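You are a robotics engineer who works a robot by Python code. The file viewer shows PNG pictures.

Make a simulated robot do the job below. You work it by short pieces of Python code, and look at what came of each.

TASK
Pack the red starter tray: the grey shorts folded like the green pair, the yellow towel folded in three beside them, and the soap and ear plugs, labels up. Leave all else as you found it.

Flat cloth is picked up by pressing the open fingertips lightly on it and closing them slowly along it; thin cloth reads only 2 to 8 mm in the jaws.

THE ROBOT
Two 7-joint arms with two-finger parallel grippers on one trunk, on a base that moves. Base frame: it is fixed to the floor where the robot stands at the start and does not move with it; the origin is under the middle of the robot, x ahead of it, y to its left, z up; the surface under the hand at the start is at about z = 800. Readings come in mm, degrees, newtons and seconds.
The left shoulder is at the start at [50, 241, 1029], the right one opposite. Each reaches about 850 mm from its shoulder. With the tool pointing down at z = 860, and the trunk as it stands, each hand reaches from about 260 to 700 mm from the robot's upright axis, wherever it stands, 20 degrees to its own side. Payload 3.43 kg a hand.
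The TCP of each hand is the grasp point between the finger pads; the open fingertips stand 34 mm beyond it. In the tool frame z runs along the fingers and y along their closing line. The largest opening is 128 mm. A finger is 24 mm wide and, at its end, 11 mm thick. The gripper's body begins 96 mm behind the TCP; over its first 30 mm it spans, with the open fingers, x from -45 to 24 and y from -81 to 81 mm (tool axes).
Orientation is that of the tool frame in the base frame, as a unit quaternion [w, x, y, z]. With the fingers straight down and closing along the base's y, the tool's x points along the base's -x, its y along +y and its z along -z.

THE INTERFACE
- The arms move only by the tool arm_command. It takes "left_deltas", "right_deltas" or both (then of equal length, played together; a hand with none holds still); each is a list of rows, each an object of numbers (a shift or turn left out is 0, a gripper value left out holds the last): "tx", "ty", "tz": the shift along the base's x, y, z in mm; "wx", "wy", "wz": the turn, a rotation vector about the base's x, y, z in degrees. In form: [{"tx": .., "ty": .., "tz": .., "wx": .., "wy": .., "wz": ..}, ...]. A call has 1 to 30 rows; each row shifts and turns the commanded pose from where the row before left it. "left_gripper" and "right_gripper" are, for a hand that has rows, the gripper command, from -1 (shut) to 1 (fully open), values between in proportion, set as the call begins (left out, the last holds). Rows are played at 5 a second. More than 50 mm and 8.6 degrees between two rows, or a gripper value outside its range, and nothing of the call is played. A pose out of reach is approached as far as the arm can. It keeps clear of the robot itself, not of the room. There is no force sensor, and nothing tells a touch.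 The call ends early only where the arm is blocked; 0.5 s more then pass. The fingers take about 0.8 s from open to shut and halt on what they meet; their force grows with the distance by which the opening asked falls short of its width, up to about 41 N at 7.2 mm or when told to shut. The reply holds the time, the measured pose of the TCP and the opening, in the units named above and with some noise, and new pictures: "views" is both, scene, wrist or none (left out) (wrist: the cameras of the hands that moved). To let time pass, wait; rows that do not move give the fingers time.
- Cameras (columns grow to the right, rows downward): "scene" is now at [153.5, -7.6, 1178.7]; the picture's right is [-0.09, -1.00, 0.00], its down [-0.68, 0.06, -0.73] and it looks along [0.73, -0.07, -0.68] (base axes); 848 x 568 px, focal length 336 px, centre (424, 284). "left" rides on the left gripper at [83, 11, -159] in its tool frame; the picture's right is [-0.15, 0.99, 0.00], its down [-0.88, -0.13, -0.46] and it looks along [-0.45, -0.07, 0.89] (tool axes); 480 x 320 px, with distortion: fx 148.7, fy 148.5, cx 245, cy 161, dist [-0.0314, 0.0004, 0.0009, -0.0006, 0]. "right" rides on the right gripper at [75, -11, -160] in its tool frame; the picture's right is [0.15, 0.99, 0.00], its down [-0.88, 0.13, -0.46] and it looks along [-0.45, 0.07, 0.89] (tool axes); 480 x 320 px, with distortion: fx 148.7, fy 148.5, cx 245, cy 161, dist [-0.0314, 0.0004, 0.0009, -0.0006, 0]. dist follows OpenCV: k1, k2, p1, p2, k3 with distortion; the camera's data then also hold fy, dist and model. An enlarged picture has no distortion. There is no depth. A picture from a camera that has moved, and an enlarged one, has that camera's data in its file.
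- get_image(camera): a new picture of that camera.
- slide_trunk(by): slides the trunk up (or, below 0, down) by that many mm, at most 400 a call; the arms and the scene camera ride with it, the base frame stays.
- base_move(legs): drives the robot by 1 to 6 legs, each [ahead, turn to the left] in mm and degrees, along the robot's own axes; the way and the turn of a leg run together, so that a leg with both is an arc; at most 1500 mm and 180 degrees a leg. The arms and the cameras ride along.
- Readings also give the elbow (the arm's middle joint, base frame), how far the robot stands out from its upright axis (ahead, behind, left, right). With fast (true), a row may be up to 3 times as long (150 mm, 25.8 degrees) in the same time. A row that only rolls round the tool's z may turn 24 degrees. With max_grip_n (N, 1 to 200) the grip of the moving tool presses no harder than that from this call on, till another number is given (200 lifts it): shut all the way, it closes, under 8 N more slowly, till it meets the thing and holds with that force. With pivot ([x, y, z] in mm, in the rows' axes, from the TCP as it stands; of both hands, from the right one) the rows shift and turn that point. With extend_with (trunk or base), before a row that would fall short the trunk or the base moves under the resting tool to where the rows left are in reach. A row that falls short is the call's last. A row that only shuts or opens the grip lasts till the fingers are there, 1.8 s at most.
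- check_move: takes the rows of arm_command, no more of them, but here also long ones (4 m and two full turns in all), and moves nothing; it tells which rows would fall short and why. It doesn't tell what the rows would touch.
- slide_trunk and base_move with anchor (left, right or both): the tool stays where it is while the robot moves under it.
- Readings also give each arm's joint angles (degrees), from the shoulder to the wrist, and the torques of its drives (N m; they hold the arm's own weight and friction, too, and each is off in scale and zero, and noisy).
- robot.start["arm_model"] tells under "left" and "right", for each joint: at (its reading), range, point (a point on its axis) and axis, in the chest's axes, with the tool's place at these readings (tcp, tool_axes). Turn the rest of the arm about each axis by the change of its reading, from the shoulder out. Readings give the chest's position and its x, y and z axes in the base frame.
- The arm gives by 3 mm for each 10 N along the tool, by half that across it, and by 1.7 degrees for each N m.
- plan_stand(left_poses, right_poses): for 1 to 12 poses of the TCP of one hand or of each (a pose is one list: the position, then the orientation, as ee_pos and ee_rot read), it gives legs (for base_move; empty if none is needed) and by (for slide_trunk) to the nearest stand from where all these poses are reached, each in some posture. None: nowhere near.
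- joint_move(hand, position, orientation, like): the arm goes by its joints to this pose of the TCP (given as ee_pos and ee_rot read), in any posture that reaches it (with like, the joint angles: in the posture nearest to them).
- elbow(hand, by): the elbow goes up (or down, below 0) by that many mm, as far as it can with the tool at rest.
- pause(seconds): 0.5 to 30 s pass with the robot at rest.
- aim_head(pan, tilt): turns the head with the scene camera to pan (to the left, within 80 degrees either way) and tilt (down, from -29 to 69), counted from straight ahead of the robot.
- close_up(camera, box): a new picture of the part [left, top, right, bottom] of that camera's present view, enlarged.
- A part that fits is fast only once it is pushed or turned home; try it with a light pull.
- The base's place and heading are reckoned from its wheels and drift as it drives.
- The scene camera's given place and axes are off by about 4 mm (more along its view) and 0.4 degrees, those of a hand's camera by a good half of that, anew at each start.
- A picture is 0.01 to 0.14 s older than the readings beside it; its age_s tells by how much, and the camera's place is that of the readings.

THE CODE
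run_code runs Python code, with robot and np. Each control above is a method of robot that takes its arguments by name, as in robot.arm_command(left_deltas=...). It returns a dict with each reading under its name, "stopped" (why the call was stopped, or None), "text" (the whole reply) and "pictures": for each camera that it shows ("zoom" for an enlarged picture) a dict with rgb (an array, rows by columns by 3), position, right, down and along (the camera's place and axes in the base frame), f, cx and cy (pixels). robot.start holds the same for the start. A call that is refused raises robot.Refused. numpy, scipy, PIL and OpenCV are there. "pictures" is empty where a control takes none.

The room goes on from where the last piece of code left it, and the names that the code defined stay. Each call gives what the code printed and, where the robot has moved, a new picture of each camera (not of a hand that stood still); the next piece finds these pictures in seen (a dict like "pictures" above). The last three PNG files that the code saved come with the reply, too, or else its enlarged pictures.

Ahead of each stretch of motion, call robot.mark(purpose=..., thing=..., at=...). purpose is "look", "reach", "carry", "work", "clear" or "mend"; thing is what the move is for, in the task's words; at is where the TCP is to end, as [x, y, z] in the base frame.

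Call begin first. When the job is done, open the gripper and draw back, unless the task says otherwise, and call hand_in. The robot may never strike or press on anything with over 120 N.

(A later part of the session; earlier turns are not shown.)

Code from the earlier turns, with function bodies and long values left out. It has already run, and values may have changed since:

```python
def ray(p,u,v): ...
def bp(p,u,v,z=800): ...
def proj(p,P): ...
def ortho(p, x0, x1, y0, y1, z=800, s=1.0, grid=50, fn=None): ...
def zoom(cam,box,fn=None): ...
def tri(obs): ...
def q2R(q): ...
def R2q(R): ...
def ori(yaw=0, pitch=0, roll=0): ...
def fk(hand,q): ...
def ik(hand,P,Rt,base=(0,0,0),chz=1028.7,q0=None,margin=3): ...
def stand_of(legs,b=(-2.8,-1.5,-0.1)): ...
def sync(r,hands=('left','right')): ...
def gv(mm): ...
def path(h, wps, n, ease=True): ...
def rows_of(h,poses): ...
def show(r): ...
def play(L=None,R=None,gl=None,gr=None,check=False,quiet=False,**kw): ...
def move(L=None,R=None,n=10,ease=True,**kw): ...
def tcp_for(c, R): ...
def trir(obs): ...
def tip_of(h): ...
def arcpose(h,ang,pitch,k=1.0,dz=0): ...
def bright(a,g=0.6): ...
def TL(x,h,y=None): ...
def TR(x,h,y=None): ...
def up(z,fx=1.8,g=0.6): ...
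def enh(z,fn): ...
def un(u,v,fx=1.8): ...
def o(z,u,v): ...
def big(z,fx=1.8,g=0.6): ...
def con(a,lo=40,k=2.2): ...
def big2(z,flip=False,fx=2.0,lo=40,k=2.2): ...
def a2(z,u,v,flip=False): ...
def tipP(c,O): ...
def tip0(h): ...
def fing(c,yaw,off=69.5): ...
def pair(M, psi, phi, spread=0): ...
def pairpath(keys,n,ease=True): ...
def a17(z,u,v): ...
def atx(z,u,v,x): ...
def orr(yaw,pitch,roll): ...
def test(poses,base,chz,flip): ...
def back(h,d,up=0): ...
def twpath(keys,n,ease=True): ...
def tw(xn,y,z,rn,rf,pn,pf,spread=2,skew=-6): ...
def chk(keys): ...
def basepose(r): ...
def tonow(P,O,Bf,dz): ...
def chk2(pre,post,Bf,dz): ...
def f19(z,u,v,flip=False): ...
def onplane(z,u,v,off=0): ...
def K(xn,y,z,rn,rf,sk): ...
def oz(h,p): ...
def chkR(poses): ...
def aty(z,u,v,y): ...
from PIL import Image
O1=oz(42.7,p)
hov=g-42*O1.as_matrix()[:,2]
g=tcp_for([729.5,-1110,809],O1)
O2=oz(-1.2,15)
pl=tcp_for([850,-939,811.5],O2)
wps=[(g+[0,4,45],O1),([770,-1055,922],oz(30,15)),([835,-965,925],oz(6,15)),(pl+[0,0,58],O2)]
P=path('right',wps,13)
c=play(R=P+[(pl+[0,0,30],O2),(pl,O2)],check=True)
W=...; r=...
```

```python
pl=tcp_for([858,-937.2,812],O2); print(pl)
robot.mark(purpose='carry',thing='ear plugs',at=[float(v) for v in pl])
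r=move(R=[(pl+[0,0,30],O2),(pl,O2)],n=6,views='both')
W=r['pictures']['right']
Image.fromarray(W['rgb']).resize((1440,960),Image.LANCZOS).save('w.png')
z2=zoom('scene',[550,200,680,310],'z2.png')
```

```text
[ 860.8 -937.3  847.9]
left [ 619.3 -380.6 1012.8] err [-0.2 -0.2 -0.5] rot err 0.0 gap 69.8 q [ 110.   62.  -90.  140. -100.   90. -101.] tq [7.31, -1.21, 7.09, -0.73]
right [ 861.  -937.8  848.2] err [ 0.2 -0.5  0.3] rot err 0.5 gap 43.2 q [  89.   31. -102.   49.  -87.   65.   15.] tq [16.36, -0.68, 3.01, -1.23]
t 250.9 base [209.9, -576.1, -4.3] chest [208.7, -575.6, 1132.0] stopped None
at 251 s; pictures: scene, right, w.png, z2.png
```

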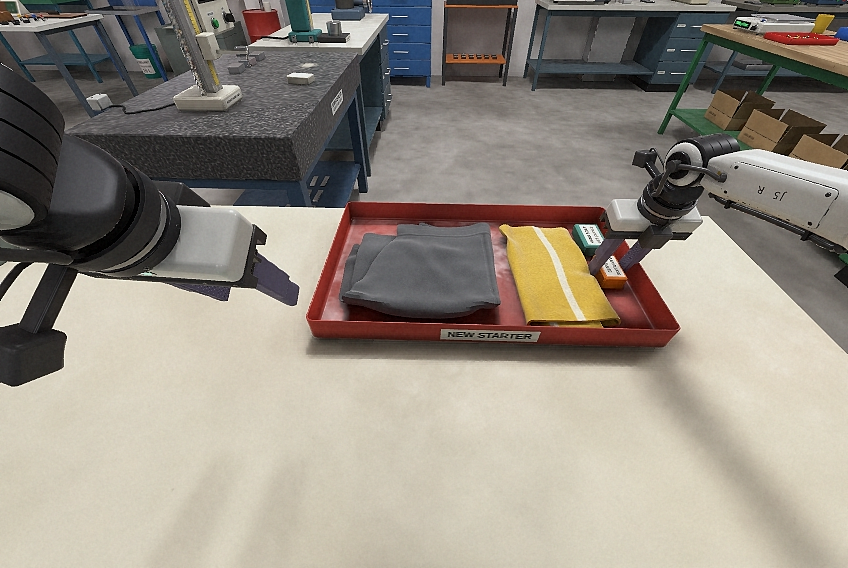

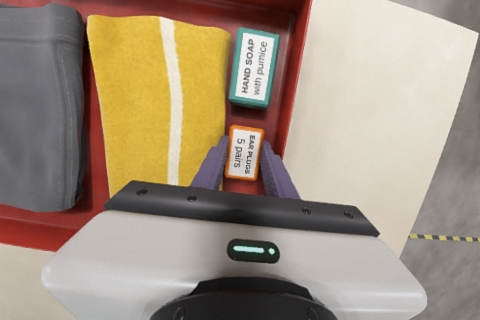

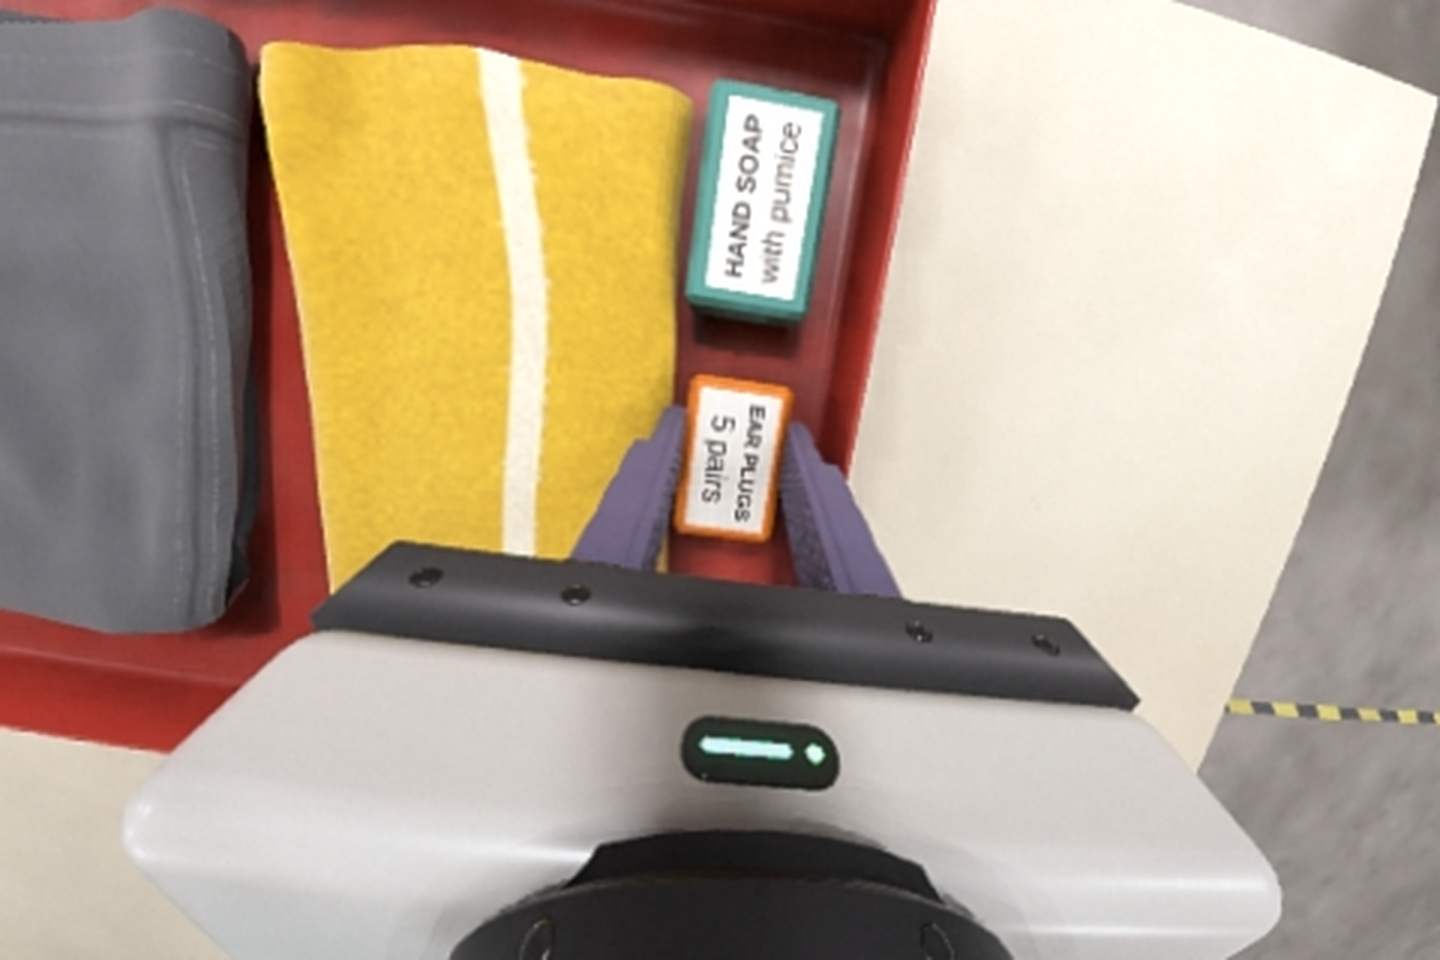

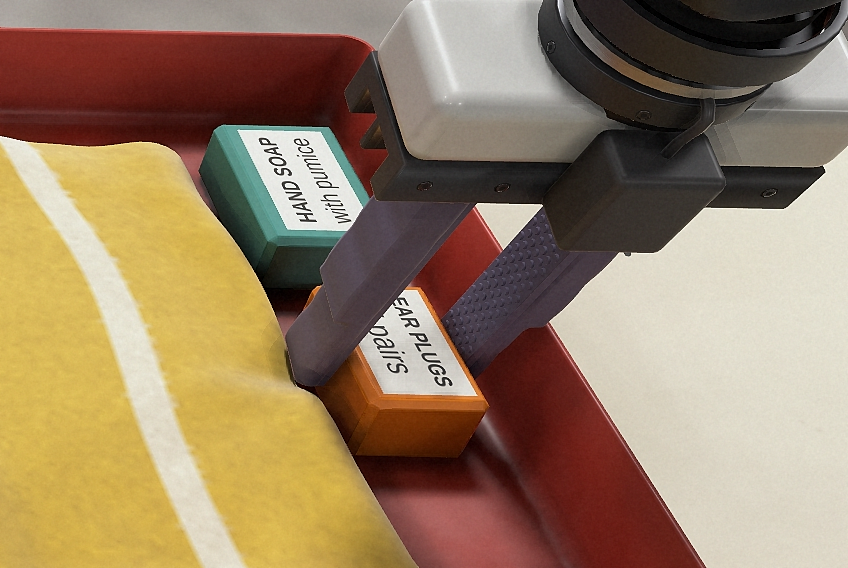

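```python
end=np.array([680,-930,1010.]); Oe=oz(-1.2,25)
robot.mark(purpose='clear',thing='ear plugs',at=[float(v) for v in end])
r=play(R=[(pl,O2)],gr=48.5)
r=move(R=[(pl+[0,0,62],O2)],n=4,views='wrist')
W0=r['pictures']['right']
Image.fromarray(W0['rgb']).resize((1440,960),Image.LANCZOS).save('w.png')
print(r['right_finger_gap'])
P=path('right',[([815,-936,965],oz(-1.2,18)),(end,Oe)],8)
c=play(R=P,check=True)
if c['text'].startswith('every row') and r['right_finger_gap']>47:
    r=play(R=P,gr=110,views='both')
    z2=zoom('scene',[290,170,700,370],'z2.png')
```

```text
left [ 619.4 -380.6 1012.8] err [-0.1 -0.2 -0.5] rot err 0.0 gap 69.8 q [ 110.   62.  -90.  140. -100.   90. -101.] tq [7.45, -1.35, 6.84, -0.9]
right [ 860.5 -937.9  847.5] err [-0.3 -0.6 -0.4] rot err 0.4 gap 48.0 q [  89.   31. -102.   49.  -87.   66.   15.] tq [17.53, -0.28, 4.12, -0.56]
t 252.3 base [209.9, -576.0, -4.3] chest [208.8, -575.6, 1132.0] stopped None
left [ 619.3 -380.5 1012.8] err [-0.2 -0.1 -0.5] rot err 0.0 gap 69.8 q [ 110.   62.  -90.  140. -100.   90. -101.] tq [7.67, -1.25, 6.63, -1.19]
right [ 860.7 -937.5  909.6] err [-0.1 -0.2 -0.3] rot err 0.3 gap 48.1 q [  95.   32. -100.   50.  -86.   72.   15.] tq [17.32, -1.54, 4.44, -1.02]
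t 253.5 base [209.9, -576.0, -4.3] chest [208.8, -575.6, 1132.0] stopped None
48.1
every row is in reach
right_deltas max step 32.489500593722916 1.629037286303578
left [ 619.4 -380.5 1012.7] err [-0.1 -0.1 -0.6] rot err 0.0 gap 69.8 q [ 110.   62.  -90.  140. -100.   90. -101.] tq [7.92, -1.37, 6.87, -0.57]
right [ 679.7 -930.5 1009.3] err [-0.3 -0.5 -0.7] rot err 0.5 gap 109.5 q [ 113.   68. -100.  114.  -95.   79.   43.] tq [10.08, -3.63, 6.09, -1.55]
t 255.6 base [209.9, -576.0, -4.3] chest [209.0, -575.6, 1131.1] stopped None
at 256 s; pictures: scene, right, w.png, z2.png
```

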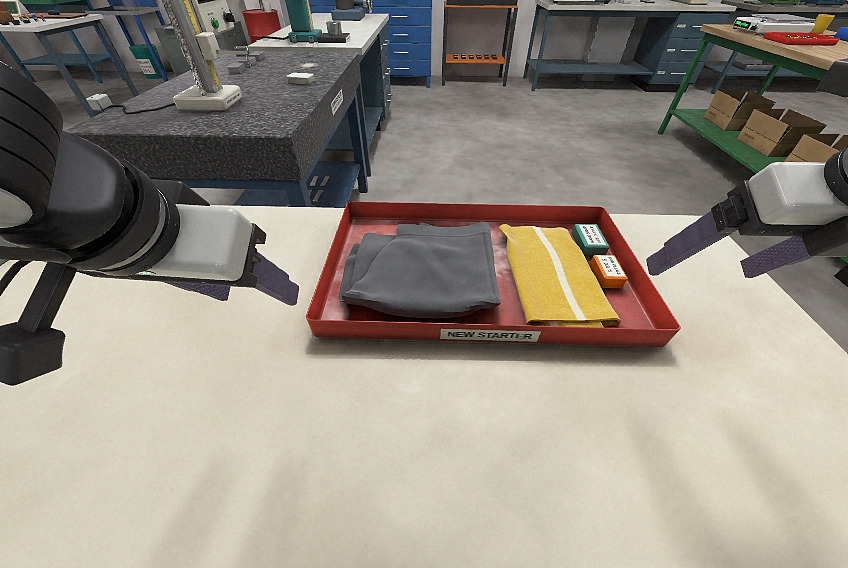

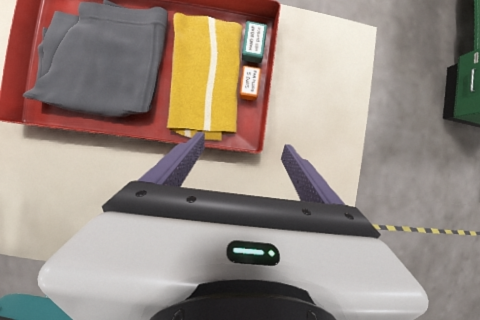

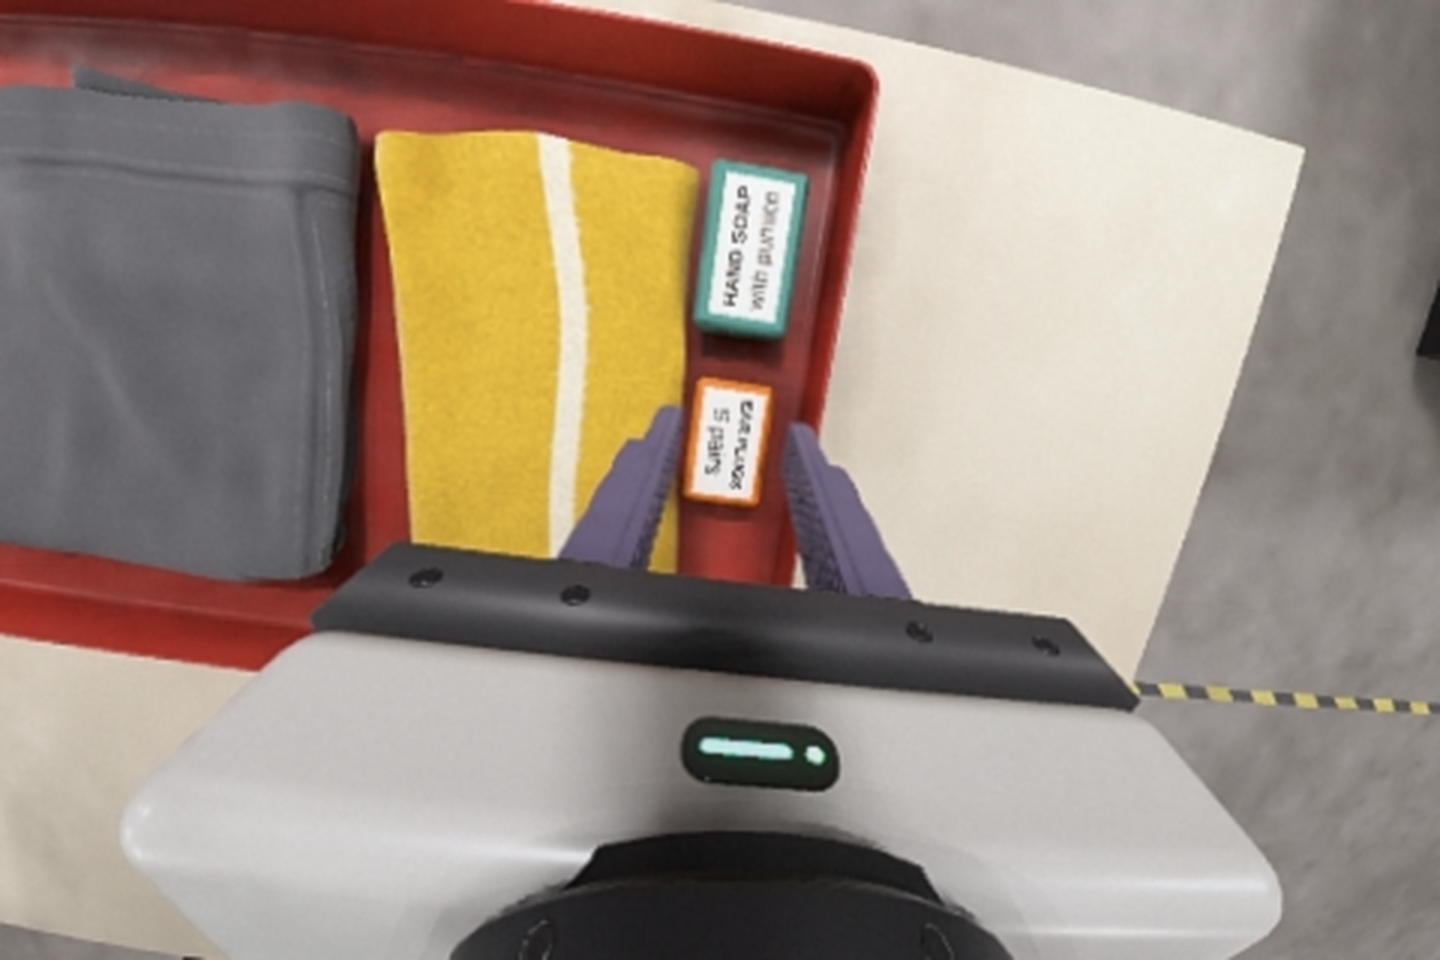

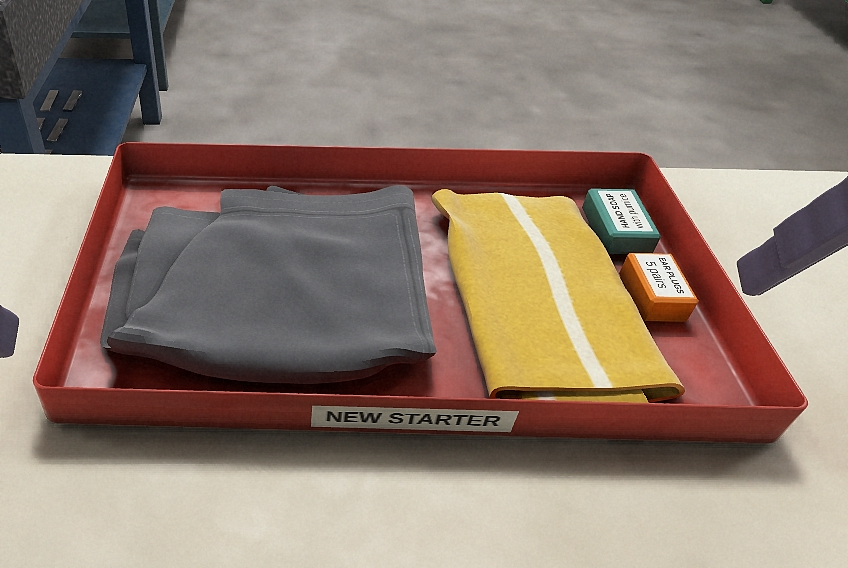

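```python
z=zoom('right',[0,0,290,170],'z1.png')
ortho(z,660,1100,-1020,-340,z=815,s=1.6,grid=50,fn='o1.png')
Image.fromarray(robot.start['pictures']['scene']['rgb']).resize((1272,852),Image.LANCZOS).save('s0.png')
```

```text
at 256 s; pictures: z1.png, o1.png, s0.png
```

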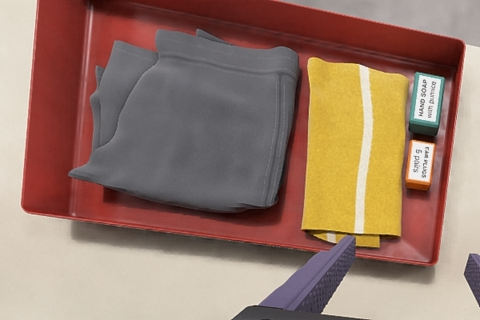

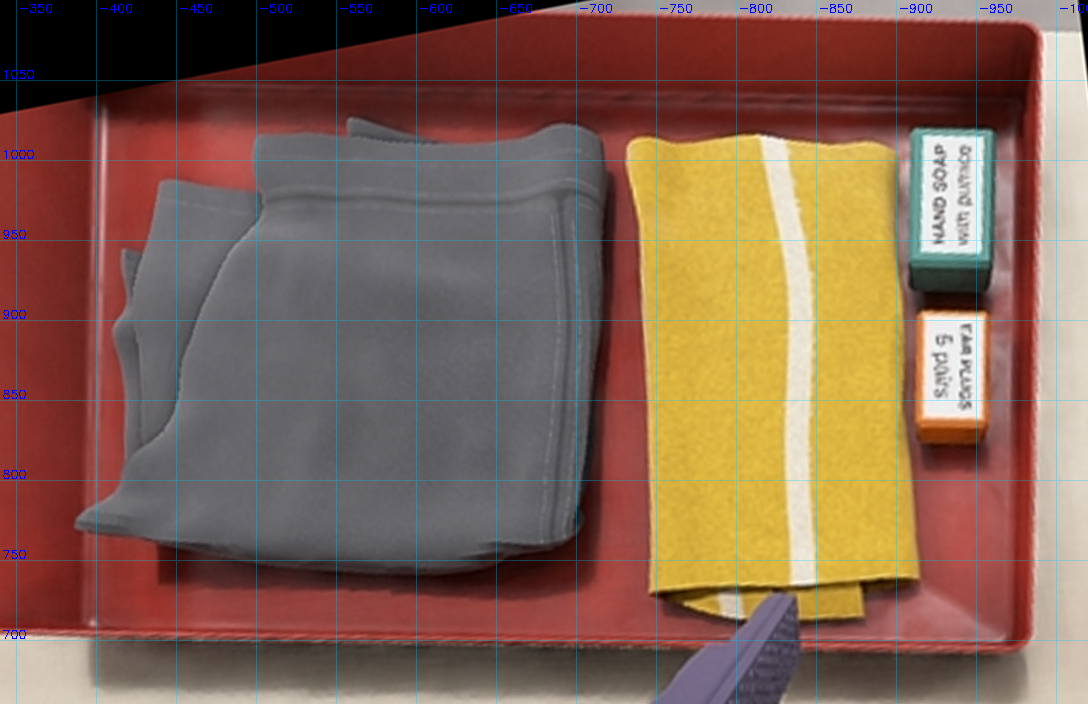

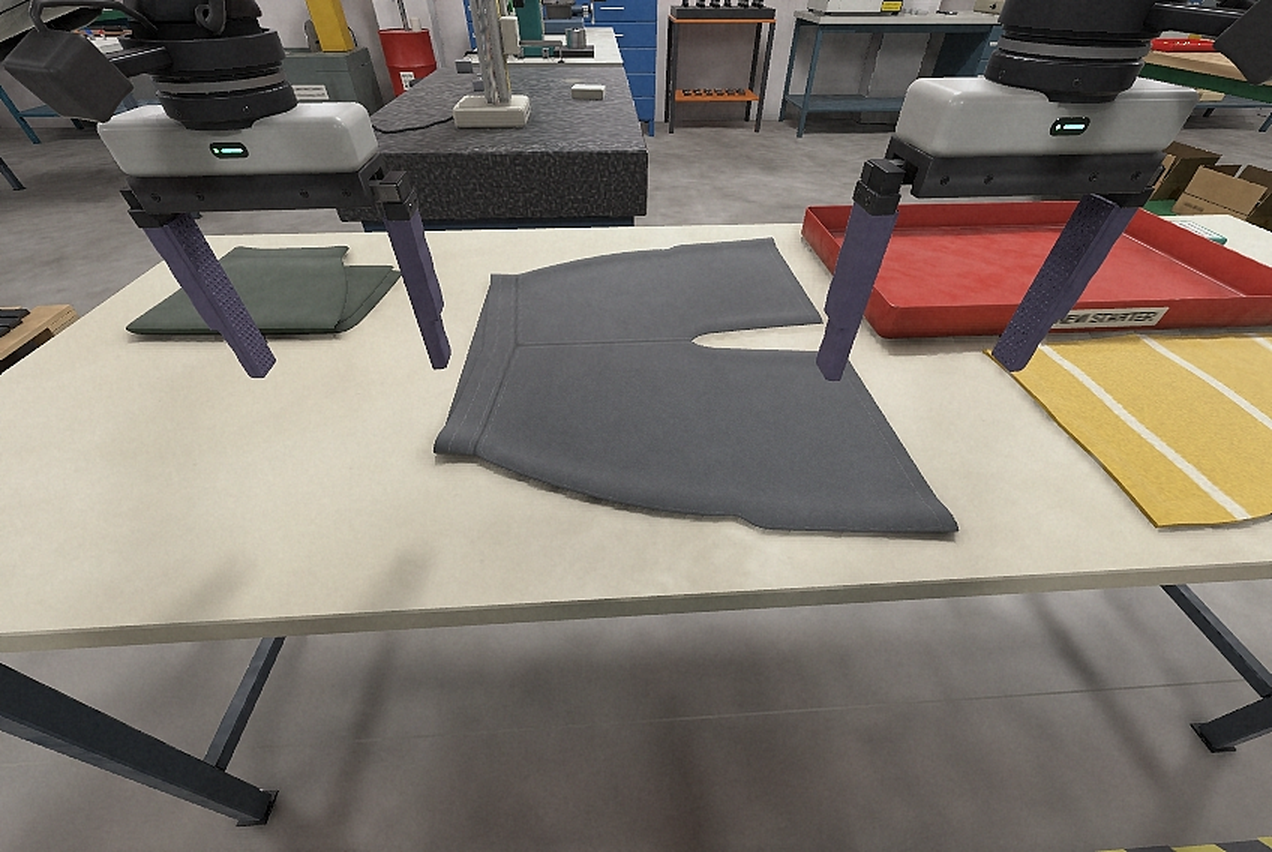

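Request:
hand_in()

```text
Handed in.
```

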